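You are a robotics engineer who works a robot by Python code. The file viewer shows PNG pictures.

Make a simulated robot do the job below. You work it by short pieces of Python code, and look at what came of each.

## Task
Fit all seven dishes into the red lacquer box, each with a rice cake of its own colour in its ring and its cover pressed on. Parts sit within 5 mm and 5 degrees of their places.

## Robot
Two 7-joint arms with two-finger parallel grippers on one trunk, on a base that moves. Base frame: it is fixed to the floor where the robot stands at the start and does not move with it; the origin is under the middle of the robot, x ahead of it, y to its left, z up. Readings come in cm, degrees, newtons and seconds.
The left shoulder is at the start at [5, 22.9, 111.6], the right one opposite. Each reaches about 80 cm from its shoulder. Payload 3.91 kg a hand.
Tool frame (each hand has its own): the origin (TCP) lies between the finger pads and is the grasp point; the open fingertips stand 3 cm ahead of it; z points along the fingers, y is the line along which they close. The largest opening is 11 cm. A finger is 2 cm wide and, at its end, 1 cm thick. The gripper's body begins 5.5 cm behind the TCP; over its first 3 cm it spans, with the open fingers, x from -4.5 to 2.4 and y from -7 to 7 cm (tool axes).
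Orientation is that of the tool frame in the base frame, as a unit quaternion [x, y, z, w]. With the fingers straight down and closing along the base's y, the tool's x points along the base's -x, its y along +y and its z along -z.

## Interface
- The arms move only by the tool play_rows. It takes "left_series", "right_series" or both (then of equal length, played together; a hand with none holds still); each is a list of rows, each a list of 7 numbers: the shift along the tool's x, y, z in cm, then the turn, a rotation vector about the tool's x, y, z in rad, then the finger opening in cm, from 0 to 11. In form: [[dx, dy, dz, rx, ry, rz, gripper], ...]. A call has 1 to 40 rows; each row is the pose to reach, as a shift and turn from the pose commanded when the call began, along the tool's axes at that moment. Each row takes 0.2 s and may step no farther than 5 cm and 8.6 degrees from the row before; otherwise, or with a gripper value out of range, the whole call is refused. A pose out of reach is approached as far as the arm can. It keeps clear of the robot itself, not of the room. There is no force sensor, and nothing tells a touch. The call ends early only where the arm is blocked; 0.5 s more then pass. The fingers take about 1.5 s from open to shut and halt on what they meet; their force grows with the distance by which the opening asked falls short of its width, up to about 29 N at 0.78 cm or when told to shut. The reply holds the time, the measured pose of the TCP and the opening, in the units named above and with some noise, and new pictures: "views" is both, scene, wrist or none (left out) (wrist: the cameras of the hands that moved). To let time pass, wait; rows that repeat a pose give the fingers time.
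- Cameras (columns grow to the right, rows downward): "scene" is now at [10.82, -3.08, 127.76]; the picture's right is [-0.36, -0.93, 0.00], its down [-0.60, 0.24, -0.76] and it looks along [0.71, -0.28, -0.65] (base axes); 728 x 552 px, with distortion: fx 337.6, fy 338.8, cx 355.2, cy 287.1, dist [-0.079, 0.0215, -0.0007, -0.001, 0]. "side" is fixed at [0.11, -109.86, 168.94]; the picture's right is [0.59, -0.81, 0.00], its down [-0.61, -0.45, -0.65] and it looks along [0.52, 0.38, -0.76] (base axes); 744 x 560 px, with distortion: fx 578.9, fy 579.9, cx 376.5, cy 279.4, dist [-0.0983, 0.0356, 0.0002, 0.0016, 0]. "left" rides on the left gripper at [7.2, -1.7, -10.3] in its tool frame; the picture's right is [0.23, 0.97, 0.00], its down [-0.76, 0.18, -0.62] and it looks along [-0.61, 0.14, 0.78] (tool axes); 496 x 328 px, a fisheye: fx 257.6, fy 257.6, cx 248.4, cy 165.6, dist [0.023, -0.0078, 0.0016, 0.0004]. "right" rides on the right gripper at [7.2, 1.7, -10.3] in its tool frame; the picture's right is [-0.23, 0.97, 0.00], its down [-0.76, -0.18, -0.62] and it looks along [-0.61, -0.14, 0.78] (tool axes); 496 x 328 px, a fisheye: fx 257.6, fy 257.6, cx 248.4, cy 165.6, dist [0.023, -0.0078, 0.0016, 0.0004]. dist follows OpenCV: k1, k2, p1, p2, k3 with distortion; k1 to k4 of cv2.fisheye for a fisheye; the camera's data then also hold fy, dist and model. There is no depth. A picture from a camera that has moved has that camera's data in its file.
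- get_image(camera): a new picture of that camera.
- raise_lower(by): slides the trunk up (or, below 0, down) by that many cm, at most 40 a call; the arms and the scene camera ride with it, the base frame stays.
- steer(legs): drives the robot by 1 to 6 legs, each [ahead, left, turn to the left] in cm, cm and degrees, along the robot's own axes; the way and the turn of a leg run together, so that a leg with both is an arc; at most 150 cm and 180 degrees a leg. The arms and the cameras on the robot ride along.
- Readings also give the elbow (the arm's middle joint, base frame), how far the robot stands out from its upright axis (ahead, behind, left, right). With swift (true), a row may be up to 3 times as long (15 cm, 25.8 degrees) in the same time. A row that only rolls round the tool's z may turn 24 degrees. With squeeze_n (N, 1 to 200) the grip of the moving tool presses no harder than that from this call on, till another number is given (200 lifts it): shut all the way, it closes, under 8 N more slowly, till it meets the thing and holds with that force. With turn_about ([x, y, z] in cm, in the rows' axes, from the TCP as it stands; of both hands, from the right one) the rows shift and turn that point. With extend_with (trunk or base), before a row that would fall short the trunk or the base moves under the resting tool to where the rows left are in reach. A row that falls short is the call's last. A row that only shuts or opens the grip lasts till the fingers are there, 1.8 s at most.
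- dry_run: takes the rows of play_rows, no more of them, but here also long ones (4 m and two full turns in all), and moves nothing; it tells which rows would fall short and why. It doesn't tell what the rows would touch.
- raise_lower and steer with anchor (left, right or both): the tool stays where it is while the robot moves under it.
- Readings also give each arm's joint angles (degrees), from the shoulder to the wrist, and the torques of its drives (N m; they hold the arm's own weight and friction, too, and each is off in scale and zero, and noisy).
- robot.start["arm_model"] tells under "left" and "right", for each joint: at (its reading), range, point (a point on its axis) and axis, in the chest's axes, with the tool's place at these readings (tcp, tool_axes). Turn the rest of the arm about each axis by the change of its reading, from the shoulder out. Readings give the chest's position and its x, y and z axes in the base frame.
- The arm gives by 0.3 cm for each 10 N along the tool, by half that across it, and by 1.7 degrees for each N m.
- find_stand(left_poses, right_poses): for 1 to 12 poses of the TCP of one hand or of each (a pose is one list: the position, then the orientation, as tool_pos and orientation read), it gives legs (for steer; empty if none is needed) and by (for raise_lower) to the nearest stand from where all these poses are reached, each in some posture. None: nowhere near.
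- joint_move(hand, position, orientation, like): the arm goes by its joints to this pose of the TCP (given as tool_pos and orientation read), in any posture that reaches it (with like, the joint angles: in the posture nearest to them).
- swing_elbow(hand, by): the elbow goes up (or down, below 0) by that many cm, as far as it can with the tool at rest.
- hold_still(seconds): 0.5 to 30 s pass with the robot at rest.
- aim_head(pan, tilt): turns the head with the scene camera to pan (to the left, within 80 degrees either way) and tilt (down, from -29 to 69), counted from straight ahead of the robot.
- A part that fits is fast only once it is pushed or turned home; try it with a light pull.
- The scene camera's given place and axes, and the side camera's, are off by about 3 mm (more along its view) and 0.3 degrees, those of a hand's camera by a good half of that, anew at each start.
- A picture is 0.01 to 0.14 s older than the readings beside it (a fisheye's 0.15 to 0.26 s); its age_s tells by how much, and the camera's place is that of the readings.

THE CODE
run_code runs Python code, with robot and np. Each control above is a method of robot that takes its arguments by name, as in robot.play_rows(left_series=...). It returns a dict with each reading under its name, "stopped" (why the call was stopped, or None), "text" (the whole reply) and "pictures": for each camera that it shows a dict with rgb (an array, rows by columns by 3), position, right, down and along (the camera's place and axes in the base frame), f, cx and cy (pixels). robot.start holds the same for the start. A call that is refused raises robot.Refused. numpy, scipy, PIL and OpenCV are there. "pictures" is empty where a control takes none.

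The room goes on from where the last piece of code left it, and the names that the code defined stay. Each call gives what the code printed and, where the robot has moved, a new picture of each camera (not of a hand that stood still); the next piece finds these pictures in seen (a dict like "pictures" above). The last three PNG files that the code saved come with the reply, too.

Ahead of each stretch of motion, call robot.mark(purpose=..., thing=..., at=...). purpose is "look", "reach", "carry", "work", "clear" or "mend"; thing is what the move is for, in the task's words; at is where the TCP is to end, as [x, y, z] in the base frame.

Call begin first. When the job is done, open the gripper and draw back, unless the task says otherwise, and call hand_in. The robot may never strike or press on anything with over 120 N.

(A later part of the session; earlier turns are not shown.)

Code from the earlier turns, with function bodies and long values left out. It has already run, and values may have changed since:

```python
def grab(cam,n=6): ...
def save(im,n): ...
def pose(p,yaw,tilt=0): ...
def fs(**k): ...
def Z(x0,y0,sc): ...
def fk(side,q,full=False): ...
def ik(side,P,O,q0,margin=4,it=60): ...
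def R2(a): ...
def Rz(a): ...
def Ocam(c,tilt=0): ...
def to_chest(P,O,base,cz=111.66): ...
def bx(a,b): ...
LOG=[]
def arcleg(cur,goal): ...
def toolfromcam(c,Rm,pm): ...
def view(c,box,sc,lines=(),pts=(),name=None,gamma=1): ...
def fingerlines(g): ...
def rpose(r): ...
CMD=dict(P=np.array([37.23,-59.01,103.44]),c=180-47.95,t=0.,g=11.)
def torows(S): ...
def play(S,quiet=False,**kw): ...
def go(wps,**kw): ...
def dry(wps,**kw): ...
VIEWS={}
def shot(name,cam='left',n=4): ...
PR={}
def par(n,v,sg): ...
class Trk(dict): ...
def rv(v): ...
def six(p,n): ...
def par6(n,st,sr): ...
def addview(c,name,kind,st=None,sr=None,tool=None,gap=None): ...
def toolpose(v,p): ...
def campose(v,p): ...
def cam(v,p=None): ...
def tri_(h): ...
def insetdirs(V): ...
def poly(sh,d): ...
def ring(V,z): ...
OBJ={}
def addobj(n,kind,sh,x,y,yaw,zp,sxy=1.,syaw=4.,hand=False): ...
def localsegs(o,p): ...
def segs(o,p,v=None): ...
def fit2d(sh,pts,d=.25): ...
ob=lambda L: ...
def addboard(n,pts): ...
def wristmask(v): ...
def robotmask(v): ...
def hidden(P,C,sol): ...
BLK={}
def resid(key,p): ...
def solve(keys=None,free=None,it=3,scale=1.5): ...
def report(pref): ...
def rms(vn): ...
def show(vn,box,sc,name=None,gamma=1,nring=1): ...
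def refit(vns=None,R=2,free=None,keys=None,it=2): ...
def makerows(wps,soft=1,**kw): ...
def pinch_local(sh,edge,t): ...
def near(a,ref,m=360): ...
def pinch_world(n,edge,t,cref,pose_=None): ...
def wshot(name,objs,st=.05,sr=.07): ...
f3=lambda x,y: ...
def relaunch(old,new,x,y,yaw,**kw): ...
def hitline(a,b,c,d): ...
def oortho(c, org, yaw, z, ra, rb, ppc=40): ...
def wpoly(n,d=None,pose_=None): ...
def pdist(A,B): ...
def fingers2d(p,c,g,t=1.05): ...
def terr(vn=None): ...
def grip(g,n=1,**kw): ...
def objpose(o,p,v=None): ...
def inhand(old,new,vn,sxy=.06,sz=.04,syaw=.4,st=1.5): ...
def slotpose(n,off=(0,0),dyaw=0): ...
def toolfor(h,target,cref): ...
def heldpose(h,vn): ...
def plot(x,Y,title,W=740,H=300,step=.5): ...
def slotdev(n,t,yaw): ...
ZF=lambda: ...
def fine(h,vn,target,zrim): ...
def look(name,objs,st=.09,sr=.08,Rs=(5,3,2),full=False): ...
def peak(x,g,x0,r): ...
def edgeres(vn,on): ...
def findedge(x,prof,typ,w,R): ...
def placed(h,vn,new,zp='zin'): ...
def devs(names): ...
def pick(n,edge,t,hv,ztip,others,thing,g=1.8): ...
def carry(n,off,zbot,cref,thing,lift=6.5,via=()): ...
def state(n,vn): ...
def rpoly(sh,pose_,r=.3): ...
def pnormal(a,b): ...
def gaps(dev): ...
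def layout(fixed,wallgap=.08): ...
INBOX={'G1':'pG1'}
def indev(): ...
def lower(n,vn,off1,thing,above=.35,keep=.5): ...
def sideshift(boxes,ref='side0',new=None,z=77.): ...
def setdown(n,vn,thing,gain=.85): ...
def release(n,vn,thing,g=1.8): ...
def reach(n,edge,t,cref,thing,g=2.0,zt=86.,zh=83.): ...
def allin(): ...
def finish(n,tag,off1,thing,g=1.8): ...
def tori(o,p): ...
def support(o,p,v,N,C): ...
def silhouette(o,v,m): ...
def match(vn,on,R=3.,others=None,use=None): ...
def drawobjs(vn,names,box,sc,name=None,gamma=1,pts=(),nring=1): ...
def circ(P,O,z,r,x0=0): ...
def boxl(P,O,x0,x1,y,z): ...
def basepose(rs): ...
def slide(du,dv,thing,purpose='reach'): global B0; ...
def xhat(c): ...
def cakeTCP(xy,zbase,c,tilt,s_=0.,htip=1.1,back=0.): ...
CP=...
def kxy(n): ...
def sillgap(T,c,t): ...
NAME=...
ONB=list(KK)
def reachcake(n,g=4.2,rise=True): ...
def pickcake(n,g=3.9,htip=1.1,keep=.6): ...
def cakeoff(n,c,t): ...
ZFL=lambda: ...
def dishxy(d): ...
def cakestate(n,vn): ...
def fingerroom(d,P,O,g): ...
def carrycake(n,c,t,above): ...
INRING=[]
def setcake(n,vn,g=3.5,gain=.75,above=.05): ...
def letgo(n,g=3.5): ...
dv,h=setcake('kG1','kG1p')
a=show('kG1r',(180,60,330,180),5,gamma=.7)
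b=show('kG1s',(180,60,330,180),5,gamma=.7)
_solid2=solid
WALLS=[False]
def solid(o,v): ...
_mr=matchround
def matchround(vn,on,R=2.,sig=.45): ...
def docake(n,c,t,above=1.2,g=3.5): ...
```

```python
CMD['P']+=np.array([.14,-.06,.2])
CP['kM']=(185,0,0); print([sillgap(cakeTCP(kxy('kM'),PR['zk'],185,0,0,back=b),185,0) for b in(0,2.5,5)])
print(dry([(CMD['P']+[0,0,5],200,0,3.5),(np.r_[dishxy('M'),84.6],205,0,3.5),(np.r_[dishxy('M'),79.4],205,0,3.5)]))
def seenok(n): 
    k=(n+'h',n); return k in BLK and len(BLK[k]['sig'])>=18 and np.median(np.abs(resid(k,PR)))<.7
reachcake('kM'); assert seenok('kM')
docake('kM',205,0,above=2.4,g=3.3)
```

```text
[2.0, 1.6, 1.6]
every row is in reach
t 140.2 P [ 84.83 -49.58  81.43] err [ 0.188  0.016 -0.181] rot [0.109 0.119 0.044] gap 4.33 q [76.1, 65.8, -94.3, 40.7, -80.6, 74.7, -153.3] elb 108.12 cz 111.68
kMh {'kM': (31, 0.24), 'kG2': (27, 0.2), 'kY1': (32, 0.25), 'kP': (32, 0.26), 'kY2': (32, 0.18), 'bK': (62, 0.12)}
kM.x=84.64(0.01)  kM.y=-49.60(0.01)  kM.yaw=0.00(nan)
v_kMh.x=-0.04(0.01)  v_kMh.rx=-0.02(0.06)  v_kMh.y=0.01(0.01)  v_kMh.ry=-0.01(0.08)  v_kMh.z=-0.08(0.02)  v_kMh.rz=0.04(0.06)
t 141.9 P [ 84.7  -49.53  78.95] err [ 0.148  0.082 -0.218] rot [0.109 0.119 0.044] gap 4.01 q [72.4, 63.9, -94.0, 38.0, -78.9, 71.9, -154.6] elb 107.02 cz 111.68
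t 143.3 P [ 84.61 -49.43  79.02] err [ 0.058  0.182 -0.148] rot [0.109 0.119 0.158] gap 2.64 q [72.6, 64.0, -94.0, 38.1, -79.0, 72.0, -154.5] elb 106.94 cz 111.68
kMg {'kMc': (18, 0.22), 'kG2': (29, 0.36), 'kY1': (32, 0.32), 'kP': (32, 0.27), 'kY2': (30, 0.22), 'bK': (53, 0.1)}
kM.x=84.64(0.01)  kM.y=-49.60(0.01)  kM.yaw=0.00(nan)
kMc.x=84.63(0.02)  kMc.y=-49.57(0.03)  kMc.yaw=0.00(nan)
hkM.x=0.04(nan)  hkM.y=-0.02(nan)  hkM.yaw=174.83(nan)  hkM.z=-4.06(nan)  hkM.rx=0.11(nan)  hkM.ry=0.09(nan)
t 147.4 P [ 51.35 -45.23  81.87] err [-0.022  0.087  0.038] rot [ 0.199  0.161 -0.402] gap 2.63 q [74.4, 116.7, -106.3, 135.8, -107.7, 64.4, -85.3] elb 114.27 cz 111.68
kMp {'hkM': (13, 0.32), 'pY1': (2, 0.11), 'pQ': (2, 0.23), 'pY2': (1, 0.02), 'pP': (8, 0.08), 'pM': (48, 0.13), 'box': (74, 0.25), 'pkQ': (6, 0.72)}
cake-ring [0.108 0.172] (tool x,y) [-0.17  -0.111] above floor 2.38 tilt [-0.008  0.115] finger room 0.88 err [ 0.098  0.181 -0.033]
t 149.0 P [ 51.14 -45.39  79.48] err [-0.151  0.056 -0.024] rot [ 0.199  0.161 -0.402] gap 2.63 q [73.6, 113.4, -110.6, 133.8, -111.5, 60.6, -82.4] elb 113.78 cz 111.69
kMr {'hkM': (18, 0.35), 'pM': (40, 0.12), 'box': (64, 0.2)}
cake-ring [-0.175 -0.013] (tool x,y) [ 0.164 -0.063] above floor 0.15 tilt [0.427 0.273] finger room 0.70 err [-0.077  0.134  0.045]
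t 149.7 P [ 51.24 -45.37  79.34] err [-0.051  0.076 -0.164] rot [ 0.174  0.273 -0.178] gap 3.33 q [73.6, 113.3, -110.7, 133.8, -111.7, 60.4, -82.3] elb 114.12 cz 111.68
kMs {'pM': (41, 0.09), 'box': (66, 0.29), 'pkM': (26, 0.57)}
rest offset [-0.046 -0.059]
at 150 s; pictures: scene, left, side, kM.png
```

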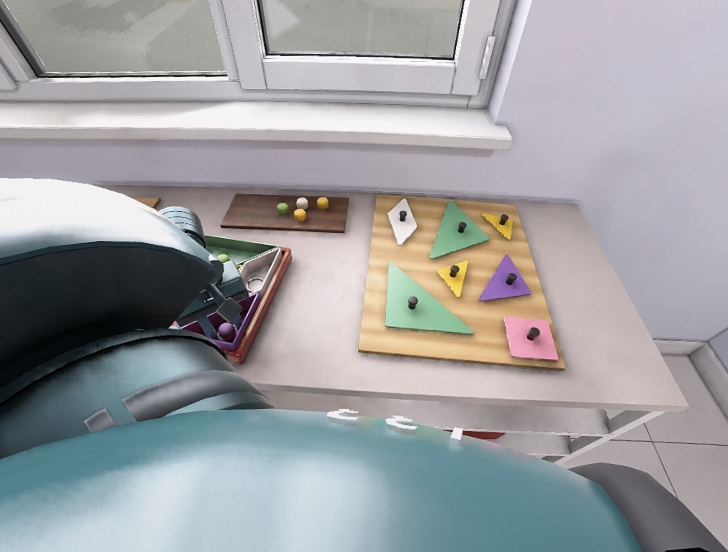

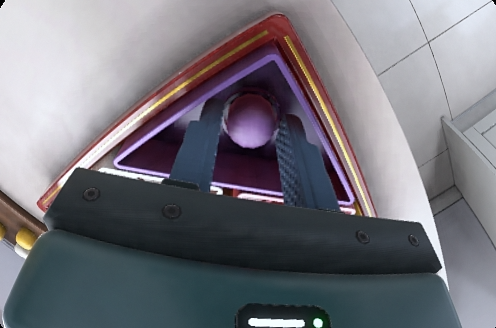

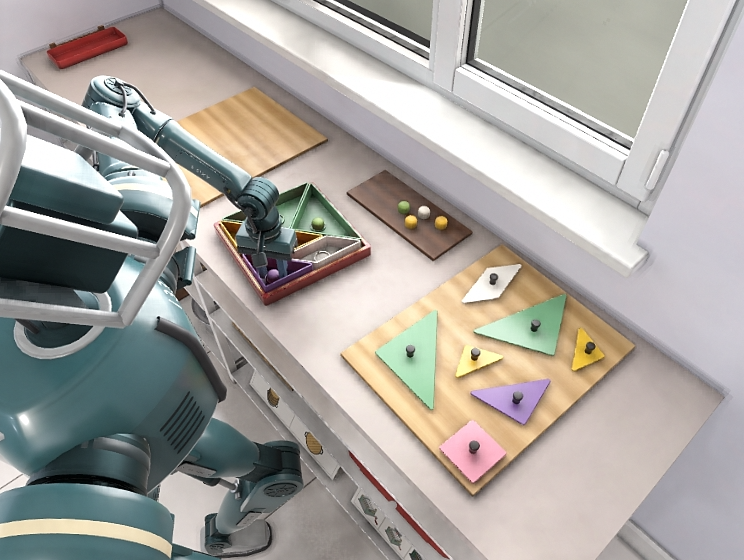

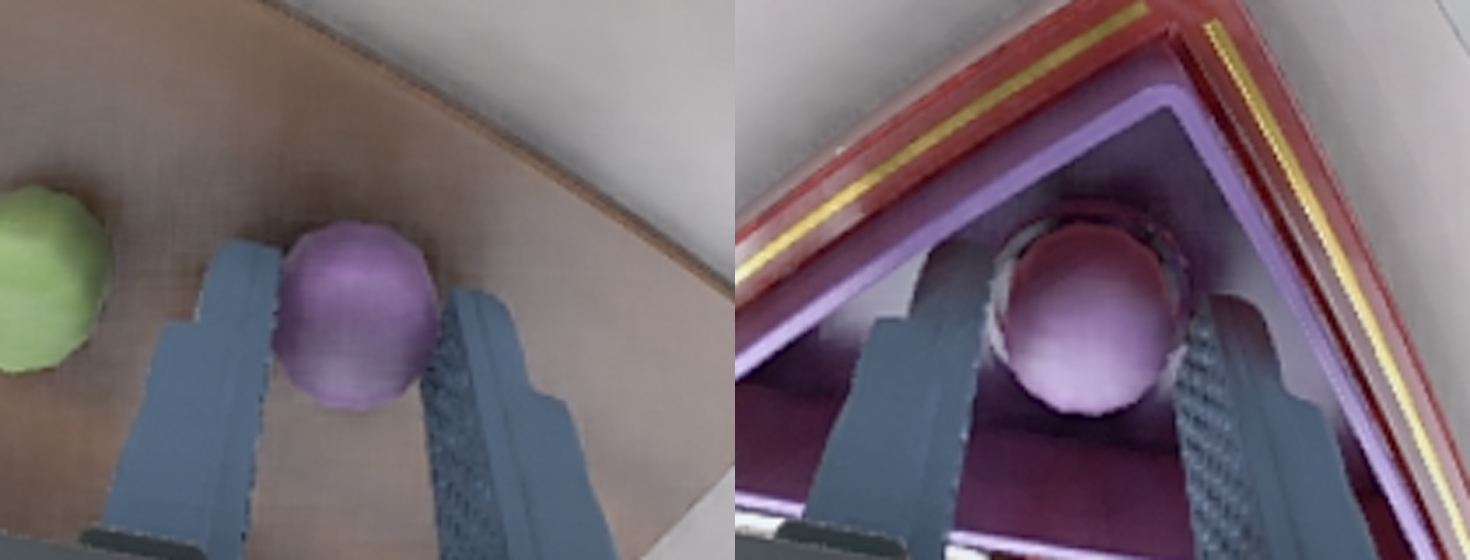

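```python
reachcake('kG2',g=4.0); assert seenok('kG2')
docake('kG2',185,-10)
reachcake('kY1',g=4.0); assert seenok('kY1')
show('kY1h',(100,0,400,220),4,'a.png');
```

```text
t 153.0 P [ 84.64 -55.    81.28] err [ 0.003  0.115 -0.246] rot [ 0.238  0.13  -0.094] gap 4.06 q [76.8, 67.3, -94.6, 55.8, -91.1, 65.5, -142.1] elb 108.24 cz 111.84
kG2h {'kG2': (27, 0.23), 'kY1': (32, 0.21), 'kP': (19, 0.23), 'kY2': (31, 0.17), 'bK': (68, 0.09)}
kG2.x=85.61(0.01)  kG2.y=-55.12(0.01)  kG2.yaw=0.00(nan)
v_kG2h.x=0.04(0.01)  v_kG2h.rx=-0.02(0.05)  v_kG2h.y=-0.14(0.01)  v_kG2h.ry=-0.01(0.07)  v_kG2h.z=0.00(0.02)  v_kG2h.rz=0.06(0.06)
t 154.7 P [ 85.18 -54.9   78.91] err [ 0.113  0.201 -0.203] rot [ 0.238  0.13  -0.094] gap 4.07 q [73.5, 64.8, -94.5, 51.2, -89.4, 62.5, -144.1] elb 107.31 cz 111.84
t 156.1 P [ 85.17 -54.91  78.91] err [ 0.103  0.191 -0.203] rot [ 0.238  0.13  -0.094] gap 2.62 q [73.5, 64.8, -94.5, 51.3, -89.4, 62.5, -144.1] elb 107.31 cz 111.84
kG2g {'kG2c': (17, 0.37), 'kY1': (32, 0.26), 'kP': (27, 0.28), 'kY2': (29, 0.22), 'bK': (104, 0.16)}
kG2.x=85.61(0.01)  kG2.y=-55.12(0.01)  kG2.yaw=0.00(nan)
kG2c.x=85.61(0.02)  kG2c.y=-54.99(0.03)  kG2c.yaw=0.00(nan)
hkG2.x=-0.07(nan)  hkG2.y=-0.00(nan)  hkG2.yaw=-179.94(nan)  hkG2.z=-3.97(nan)  hkG2.rx=0.24(nan)  hkG2.ry=-9.90(nan)
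t 160.1 P [ 64.53 -33.63  80.44] err [ 0.088 -0.067 -0.072] rot [ 0.26  -0.097 -0.029] gap 2.62 q [77.8, 119.5, -108.2, 108.4, -102.1, 53.9, -133.5] elb 114.1 cz 111.75
kG2p {'hkG2': (15, 0.34), 'pG1': (35, 0.1), 'pG2': (73, 0.1), 'pY1': (18, 0.15), 'pQ': (23, 0.06), 'pY2': (25, 0.04), 'pP': (12, 0.04), 'box': (2, 0.28), 'pkG1': (31, 0.26)}
cake-ring [ 0.063 -0.069] (tool x,y) [-0.057  0.074] above floor 1.25 tilt [-0.003 -0.057] finger room 1.98 err [ 0.077 -0.078  0.05 ]
t 161.5 P [ 64.39 -33.57  79.61] err [-0.005 -0.058  0.303] rot [ 0.26  -0.097 -0.029] gap 2.62 q [78.5, 118.9, -110.4, 107.6, -102.8, 52.2, -133.4] elb 113.57 cz 111.56
kG2r {'hkG2': (15, 0.7), 'pG1': (34, 0.07), 'pG2': (74, 0.13), 'pY1': (21, 0.06), 'pQ': (27, 0.09), 'pY2': (27, 0.03), 'pP': (12, 0.05), 'box': (4, 0.21), 'pkG1': (30, 0.4)}
cake-ring [-0.038  0.042] (tool x,y) [ 0.035 -0.045] above floor 0.11 tilt [ 0.07  -0.049] finger room 2.01 err [ 0.036 -0.016  0.096]
t 162.2 P [ 64.41 -33.46  79.37] err [0.015 0.052 0.063] rot [ 0.26  -0.097 -0.029] gap 3.53 q [78.6, 118.9, -110.6, 107.6, -102.9, 52.1, -133.3] elb 113.46 cz 111.57
kG2s {'pG1': (32, 0.09), 'pG2': (73, 0.12), 'pY1': (23, 0.07), 'pQ': (28, 0.07), 'pY2': (29, 0.04), 'pP': (12, 0.06), 'box': (4, 0.24), 'pkG1': (31, 0.29), 'pkG2': (28, 0.77)}
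rest offset [-0.087  0.118]
t 166.0 P [ 81.98 -59.15  81.44] err [ 0.093 -0.012 -0.171] rot [ 0.229 -0.012  0.155] gap 4.51 q [78.5, 60.8, -95.4, 50.5, -84.7, 74.8, -148.6] elb 108.43 cz 111.79
kY1h {'kY1': (32, 0.23), 'kP': (32, 0.28), 'kY2': (8, 0.33), 'bK': (71, 0.22)}
kY1.x=82.56(0.01)  kY1.y=-59.21(0.01)  kY1.yaw=0.00(nan)
v_kY1h.x=0.08(0.02)  v_kY1h.rx=0.03(0.06)  v_kY1h.y=-0.08(0.01)  v_kY1h.ry=-0.01(0.08)  v_kY1h.z=-0.14(0.02)  v_kY1h.rz=0.03(0.07)
at 166 s; pictures: scene, left, side, kG2.png, a.png
```

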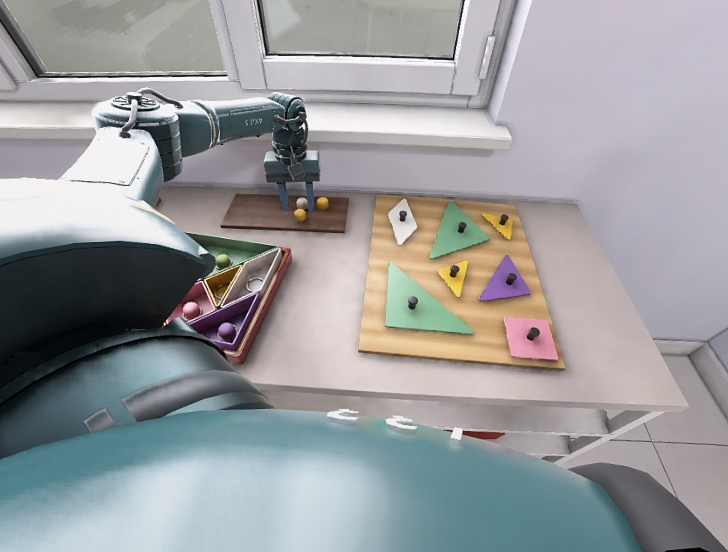

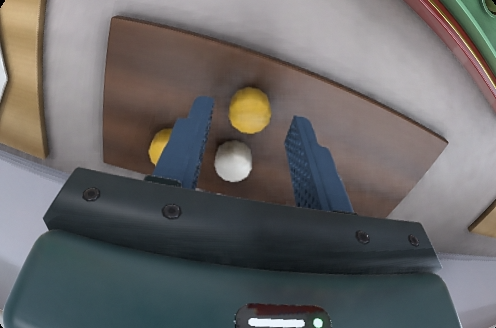

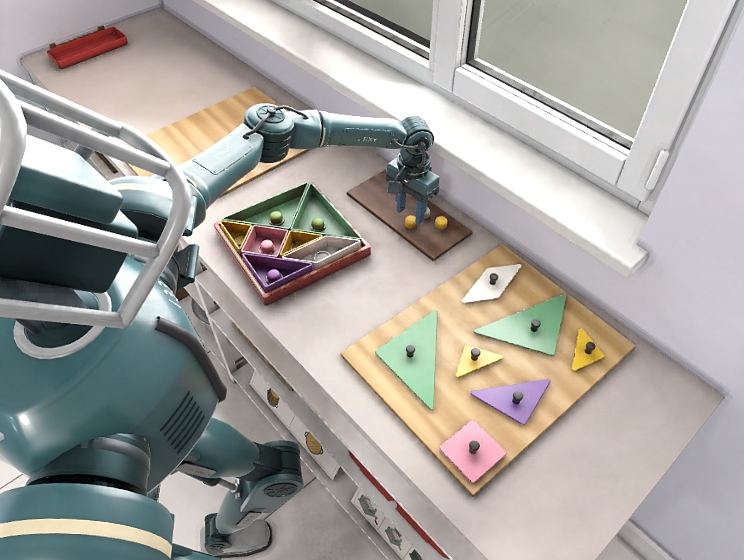

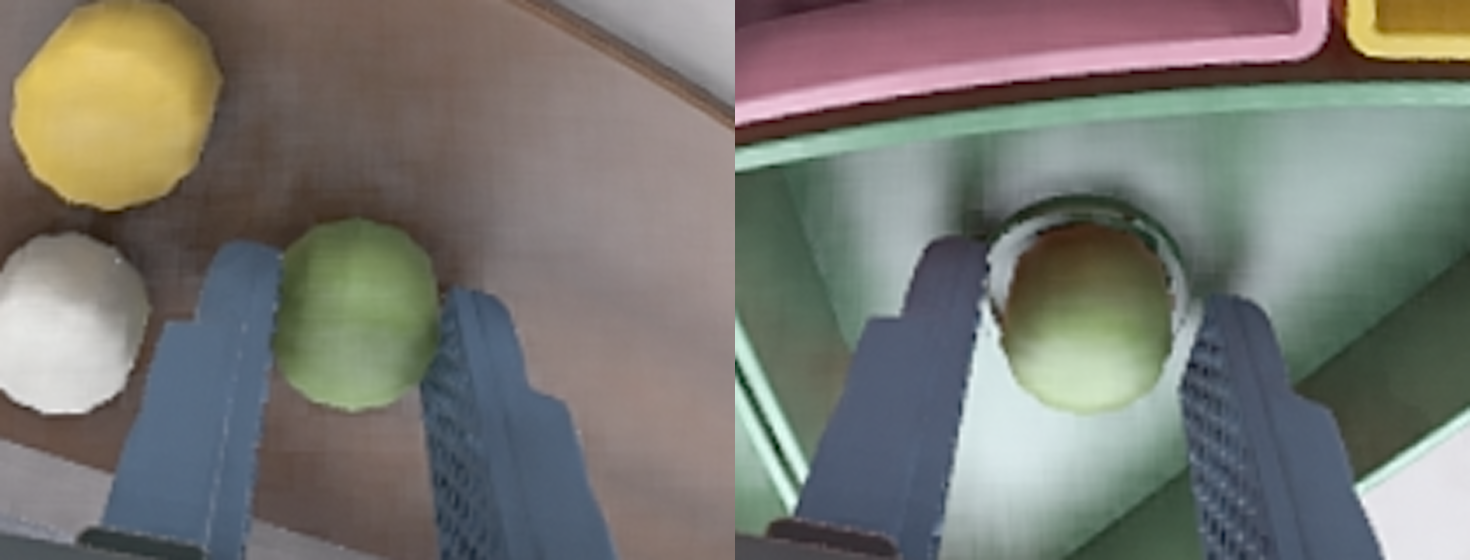

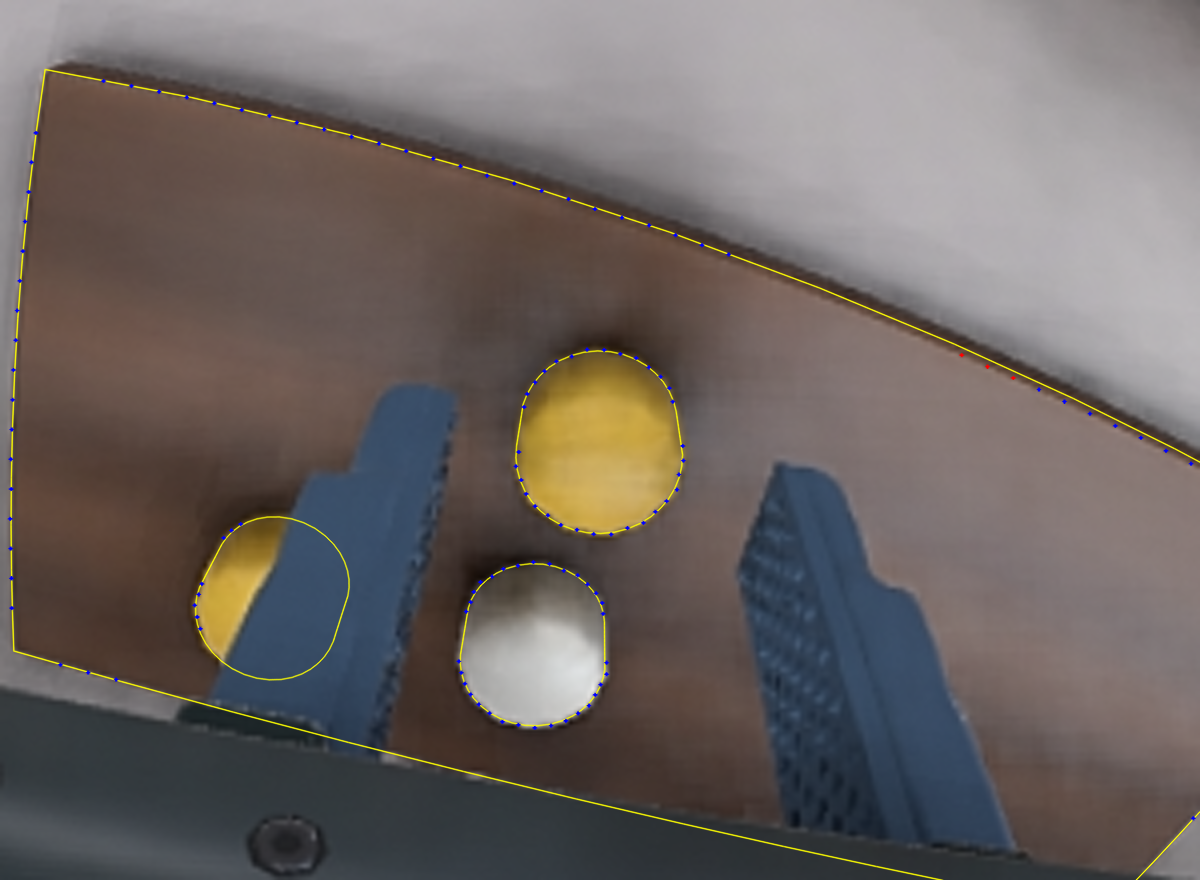

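```python
_mk2=makerows
def makerows(wps,**kw):
    S=_mk2(wps,**kw); g0=CMD['g']; g1=wps[-1][3]
    if abs(g1-g0)>1e-6:   # one clean step of the opening, once the way is free
        i=int(np.argmax(np.abs(S[:,5]-g0)>min(.2*abs(g1-g0),.3))); S[:i,5]=g0; S[i:,5]=g1
    return S
def pickoff(n,s_want=.7,htip=1.1):
    c,t,_=CP[n]; e,er=terr(n+'h'); W=cakeTCP(kxy(n),PR['zk'],c,t,s_want,htip); T=W-e*.8
    robot.mark(purpose='reach',thing=NAME[n],at=[float(x) for x in W])
    go([(T,c,t,CMD['g'])],vmax=1.0,ease=1.5,soft=2)
    look(n+'i',ONB+['bK'],Rs=(3,2)); P,O=toolpose(VIEWS[n+'i'],PR); l=O.T@(np.r_[kxy(n),PR['zk']+1.4]-P); print('cake in tool',l,'tip height',(P+3*O[:,2])[2]-PR['zk']); return l
def shutcake(n):
    r=grip(0,1,squeeze_n=7)
    if r['left_finger_gap']>2.85: r=grip(0,1,squeeze_n=7)
    assert 2.3<r['left_finger_gap']<2.85
    ONB.remove(n); relaunch(n,n+'c',PR[n+'.x'],PR[n+'.y'],0,sxy=.25,syaw=.001)
    look(n+'g',[n+'c']+ONB+['bK'],Rs=(4,2))
    inhand(n+'c','h'+n,n+'g',sxy=.05,syaw=.001,st=1.); report([n,n+'c','h'+n])
l=pickoff('kY1')
if -.85<l[0]<-.56: shutcake('kY1'); show('kY1g',(150,50,360,200),6,'a.png',gamma=.8)
```

```text
t 167.4 P [ 81.69 -59.07  79.07] err [-0.036 -0.007 -0.192] rot [ 0.241  0.217 -0.074] gap 4.18 q [75.4, 59.9, -95.3, 49.3, -83.9, 71.8, -149.4] elb 106.82 cz 111.79
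kY1i {'kY1': (32, 0.25), 'kP': (14, 0.24), 'kY2': (7, 0.24), 'bK': (119, 0.41)}
cake in tool [-0.806 -0.03   2.559] tip height 0.9619541328649177
t 168.7 P [ 81.69 -59.08  79.06] err [-0.036 -0.017 -0.202] rot [ 0.241  0.217 -0.074] gap 2.63 q [75.4, 59.8, -95.3, 49.3, -83.9, 71.8, -149.4] elb 106.99 cz 111.79
kY1g {'kY1c': (18, 0.3), 'kP': (6, 0.1), 'kY2': (12, 0.3), 'bK': (113, 0.31)}
kY1.x=82.56(0.00)  kY1.y=-59.21(0.00)  kY1.yaw=0.00(nan)
kY1c.x=82.58(0.02)  kY1c.y=-59.14(0.03)  kY1c.yaw=0.00(nan)
hkY1.x=-0.79(nan)  hkY1.y=-0.01(nan)  hkY1.yaw=-173.94(nan)  hkY1.z=-3.97(nan)  hkY1.rx=0.19(nan)  hkY1.ry=0.23(nan)
at 169 s; pictures: scene, left, side, a.png
```

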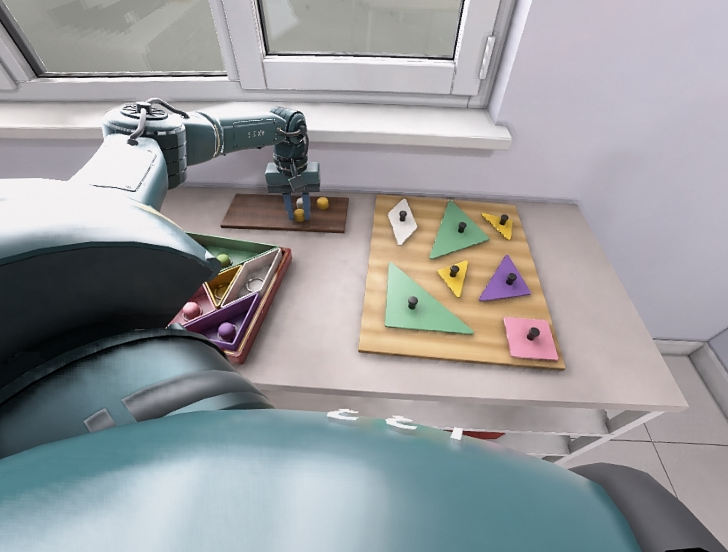

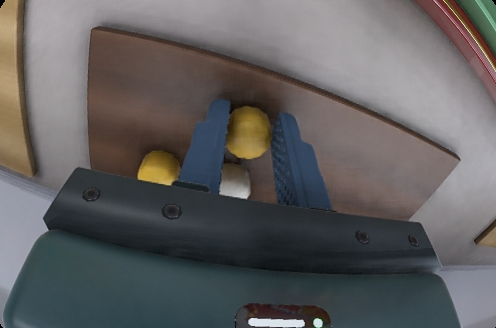

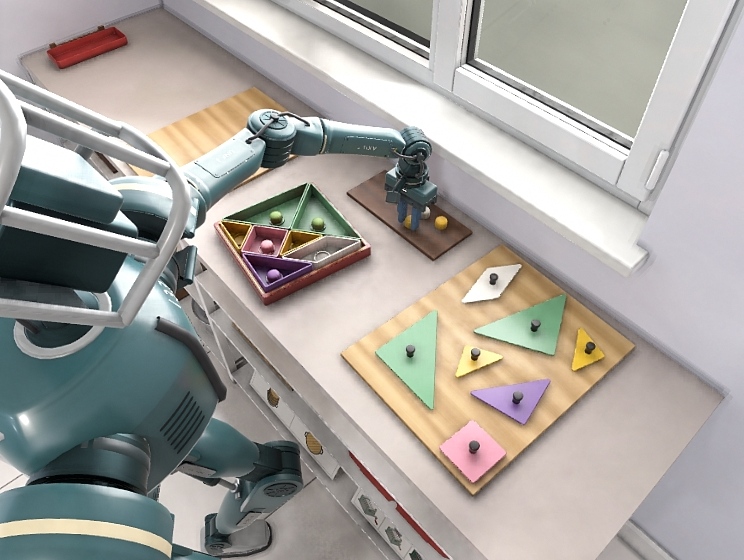

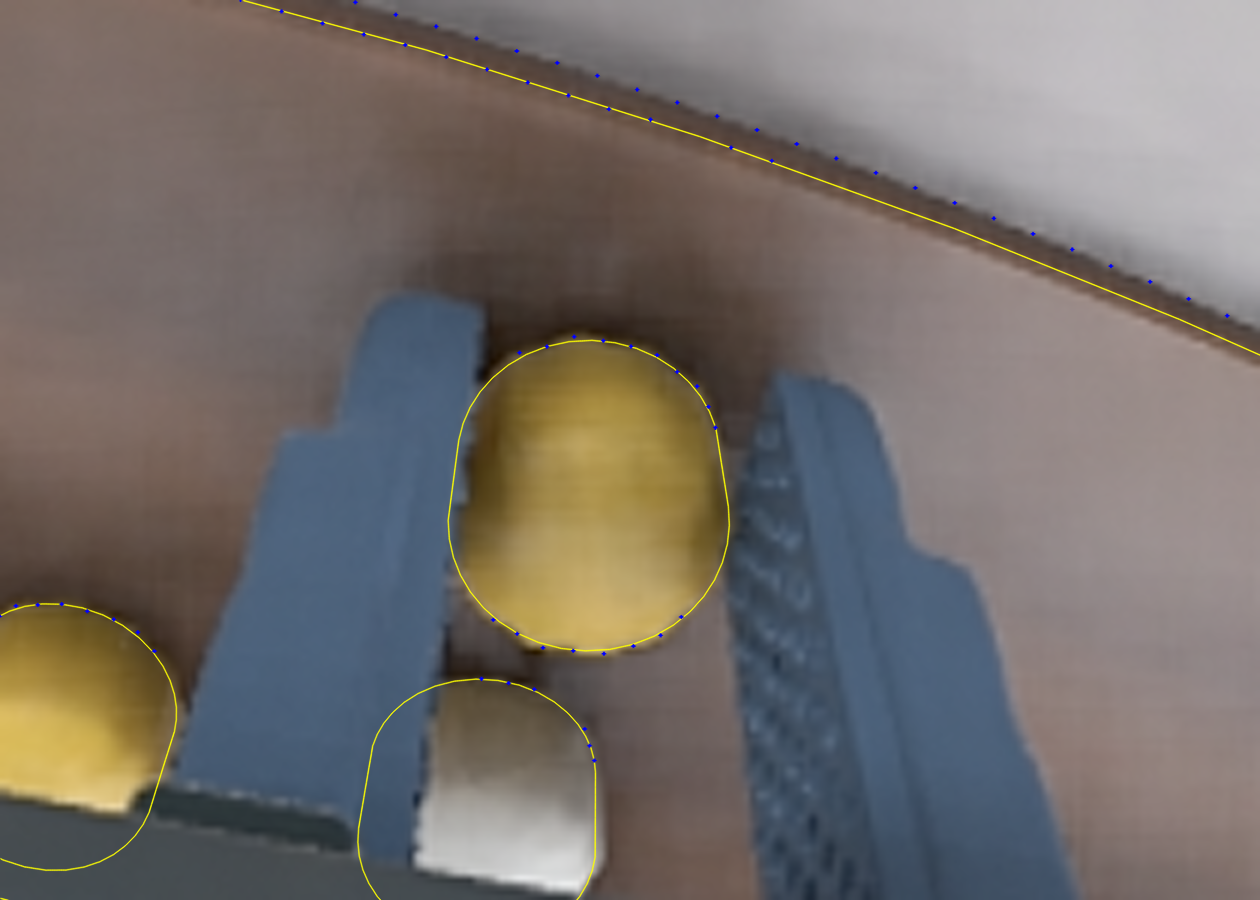

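```python
cY=near(PR['pY1.yaw']+180,160)
dv,h=carrycake('kY1',cY,0,2.75); report(['hkY1'])
show('kY1p',(100,20,400,220),4.5,'a.png',gamma=.8);
```

```text
t 172.9 P [ 54.55 -31.02  82.11] err [-0.027 -0.078  0.022] rot [ 0.226 -0.04   0.206] gap 2.63 q [79.3, 134.2, -109.5, 119.4, -97.3, 62.8, -166.1] elb 115.05 cz 111.85
kY1p {'hkY1': (16, 0.31), 'pG2': (7, 0.21), 'pY1': (22, 0.16), 'pQ': (17, 0.09), 'pY2': (1, 0.09), 'pP': (6, 0.05), 'pM': (34, 0.16), 'box': (53, 0.15), 'pkQ': (19, 0.66), 'pkM': (31, 0.37)}
cake-ring [-0.101  0.046] (tool x,y) [ 0.11  -0.009] above floor 2.74 tilt [-0.135 -0.057] finger room 0.21 err [-0.097  0.025 -0.024]
hkY1.x=-0.78(0.03)  hkY1.y=-0.01(0.03)  hkY1.yaw=-173.94(nan)  hkY1.z=-3.95(0.04)  hkY1.rx=0.14(0.93)  hkY1.ry=0.08(0.90)
at 173 s; pictures: scene, left, side, a.png
```

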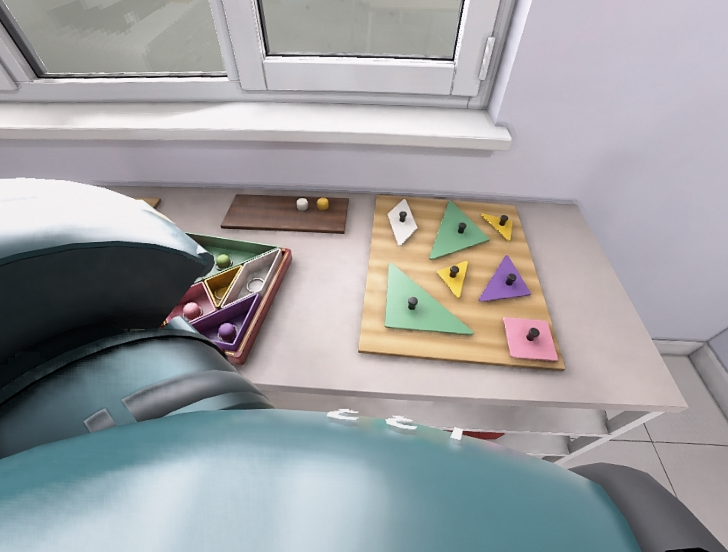

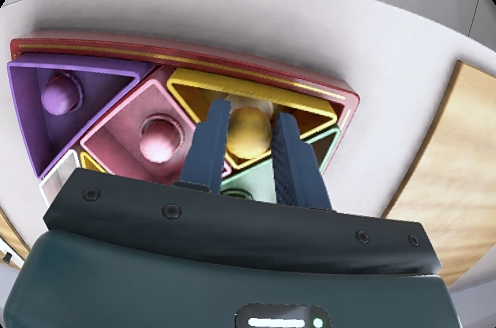

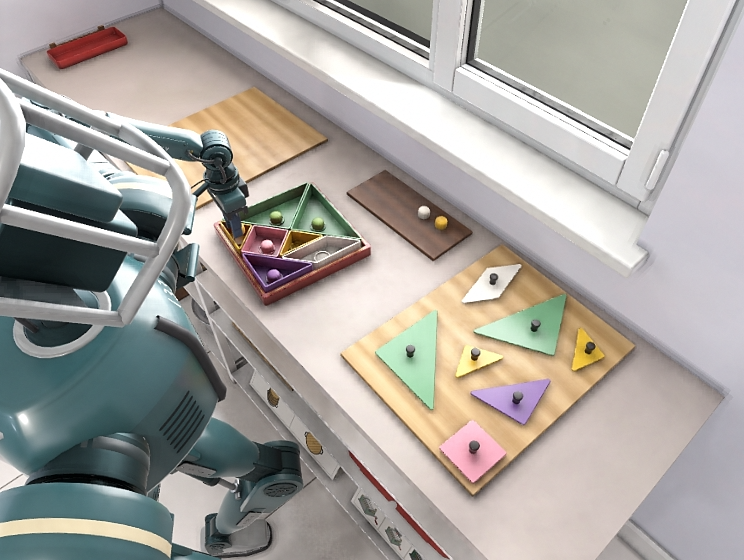

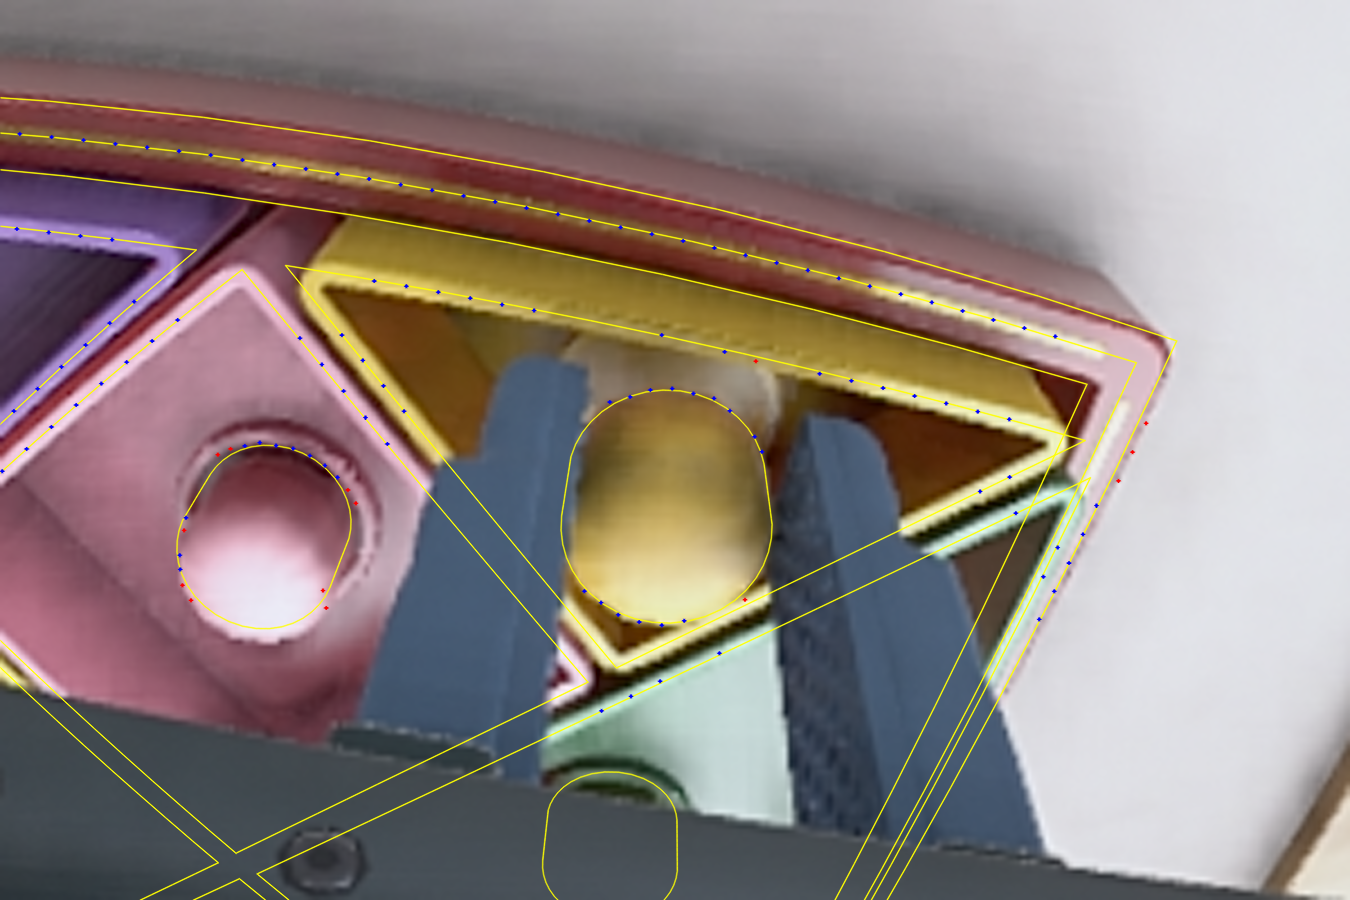

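```python
dv,h=setcake('kY1','kY1p',gain=.35,above=.08)
P,O=toolpose(VIEWS['kY1r'],PR); print('room when open',fingerroom('Y1',P,O,3.05)); print(LOG[-2]['left_joint torques'],LOG[-1]['left_joint torques'])
show('kY1r',(100,20,400,220),4.5,'a.png',gamma=.8);
```

```text
t 174.7 P [ 54.75 -30.95  79.41] err [ 0.137  0.008 -0.019] rot [0.359 0.053 0.319] gap 2.63 q [79.8, 131.5, -114.4, 117.2, -99.4, 58.6, -164.8] elb 114.43 cz 111.85
kY1r {'hkY1': (10, 0.22), 'pG2': (6, 0.07), 'pY1': (21, 0.14), 'pQ': (16, 0.11), 'pP': (5, 0.03), 'pM': (37, 0.11), 'box': (51, 0.13), 'pkQ': (19, 0.65), 'pkM': (30, 0.26)}
cake-ring [ 0.103 -0.031] (tool x,y) [-0.107 -0.006] above floor 0.19 tilt [-0.039 -0.335] finger room 0.22 err [ 0.075 -0.056  0.079]
room when open 0.07013233739669533
[-3.6, 1.73, 4.63, -0.08, -0.02, 0.15, 0.02] [-3.75, 2.63, 4.8, 0.28, 0.06, 0.08, -0.03]
at 175 s; pictures: scene, left, side, a.png
```

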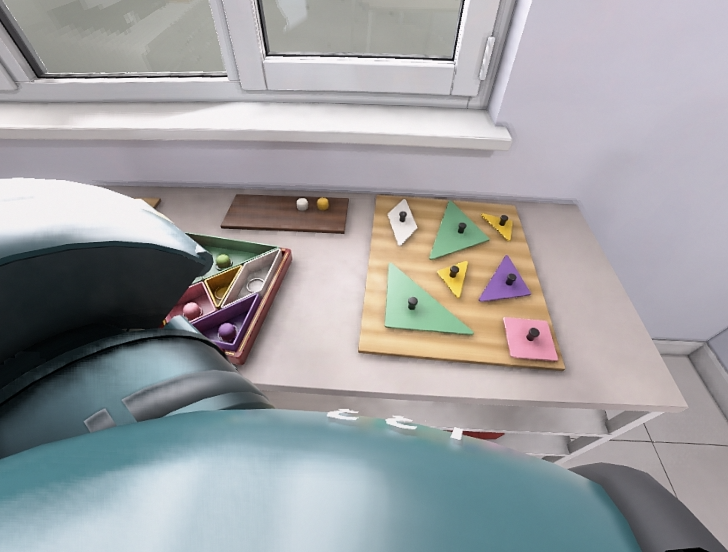

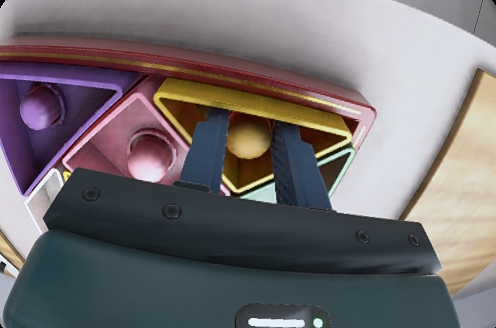

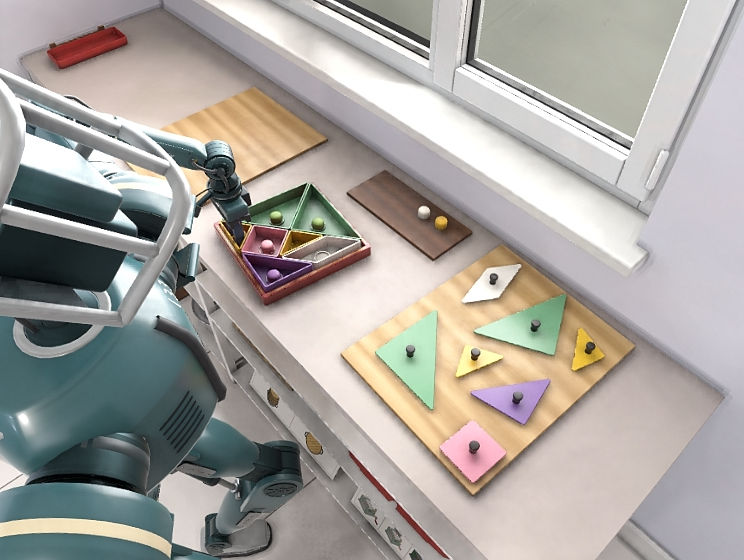

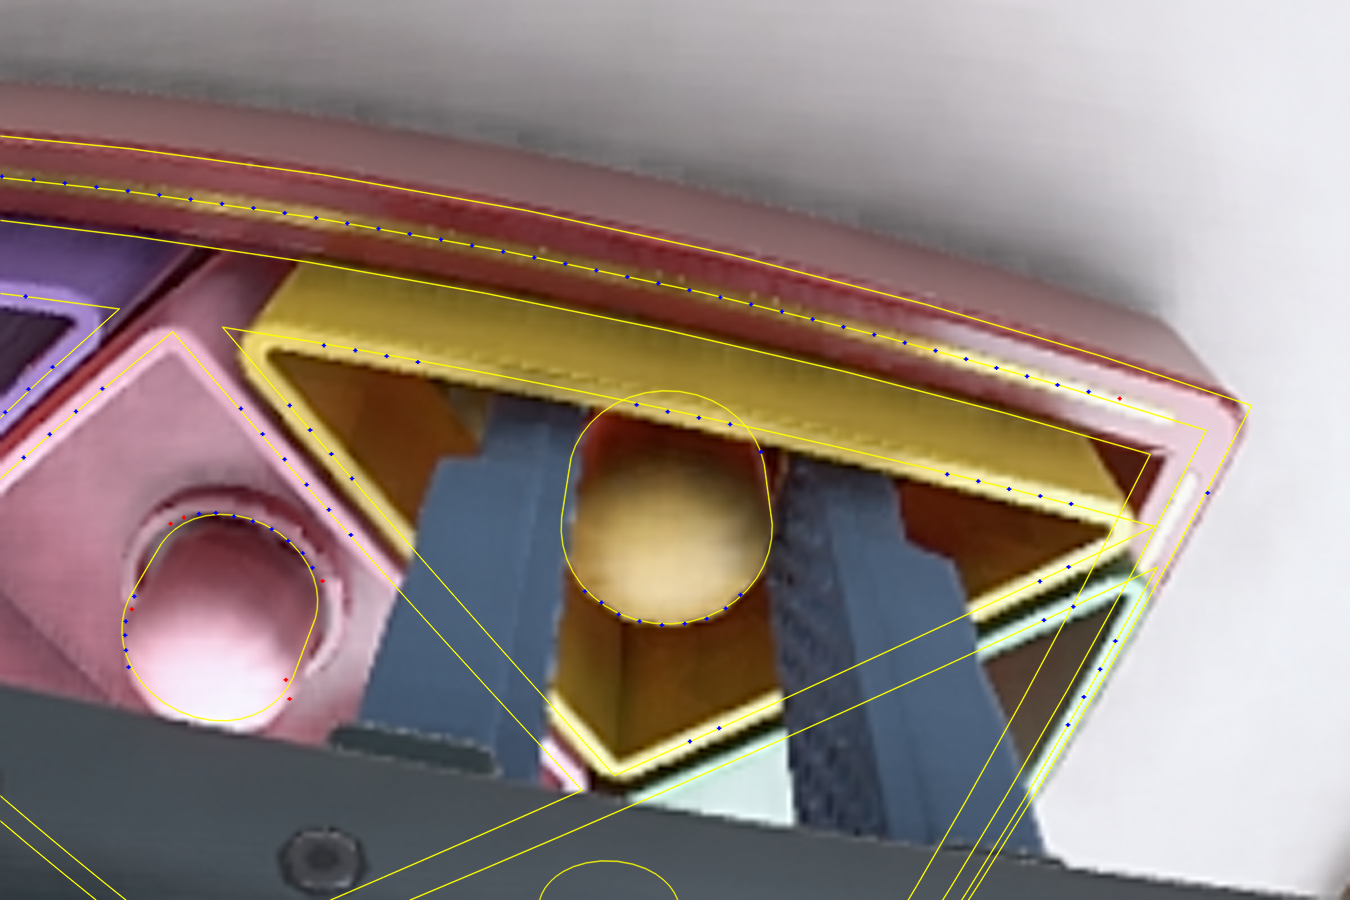

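```python
T=CMD['P']+.07*xhat(CMD['c'])+[0,0,-.14]
go([(T,CMD['c'],0,0)],vmax=.2,ease=1,soft=0)
letgo('kY1',3.0)
P,O=toolpose(VIEWS['kY1s'],PR); print('room',fingerroom('Y1',P,O,VIEWS['kY1s']['gap']))
robot.mark(purpose='clear',thing=NAME['kY1'],at=[CMD['P'][0],CMD['P'][1],84.5])
go([(CMD['P']+[0,0,5],CMD['c'],0,3.0)],vmax=1.3,ease=1.5,soft=1)
look('kY1t',allin()+INRING,Rs=(3,2)); print(kxy('pkY1')-dishxy('Y1'))
save(np.hstack([view(VIEWS['kY1s'],(170,60,330,190),4.5,gamma=.7),view(VIEWS['kY1t'],(170,50,330,180),4.5,gamma=.7)]),'b.png')
show('kY1t',(20,20,380,200),4,'a.png',gamma=.8);
```

```text
t 175.6 P [ 54.65 -30.83  79.43] err [0.103 0.104 0.141] rot [ 0.226 -0.04   0.319] gap 2.63 q [79.7, 131.9, -114.3, 117.3, -99.4, 58.6, -165.2] elb 114.2 cz 111.68
t 176.1 P [ 54.51 -30.86  79.25] err [-0.037  0.074 -0.039] rot [ 0.206 -0.152  0.093] gap 3.01 q [79.7, 131.8, -114.5, 117.2, -99.5, 58.3, -165.4] elb 114.2 cz 111.66
kY1s {'pG2': (4, 0.1), 'pY1': (17, 0.14), 'pQ': (15, 0.12), 'pP': (4, 0.12), 'pM': (35, 0.11), 'box': (50, 0.07), 'pkQ': (17, 0.67), 'pkM': (29, 0.35), 'pkY1': (11, 0.12)}
rest offset [0.054 0.132]
room 0.17866580554678868
t 177.6 P [ 54.55 -30.76  84.37] err [0.003 0.174 0.081] rot [ 0.206 -0.152  0.093] gap 3.01 q [77.0, 136.3, -104.0, 120.9, -94.0, 65.5, -167.7] elb 115.9 cz 111.63
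kY1t {'pG2': (10, 0.13), 'pY1': (29, 0.03), 'pQ': (19, 0.02), 'pY2': (7, 0.19), 'pP': (9, 0.07), 'pM': (33, 0.18), 'box': (48, 0.09), 'pkQ': (21, 0.8), 'pkM': (29, 0.34), 'pkG2': (16, 0.68), 'pkY1': (20, 0.38)}
[0.05  0.141]
at 178 s; pictures: scene, left, side, b.png, a.png
```

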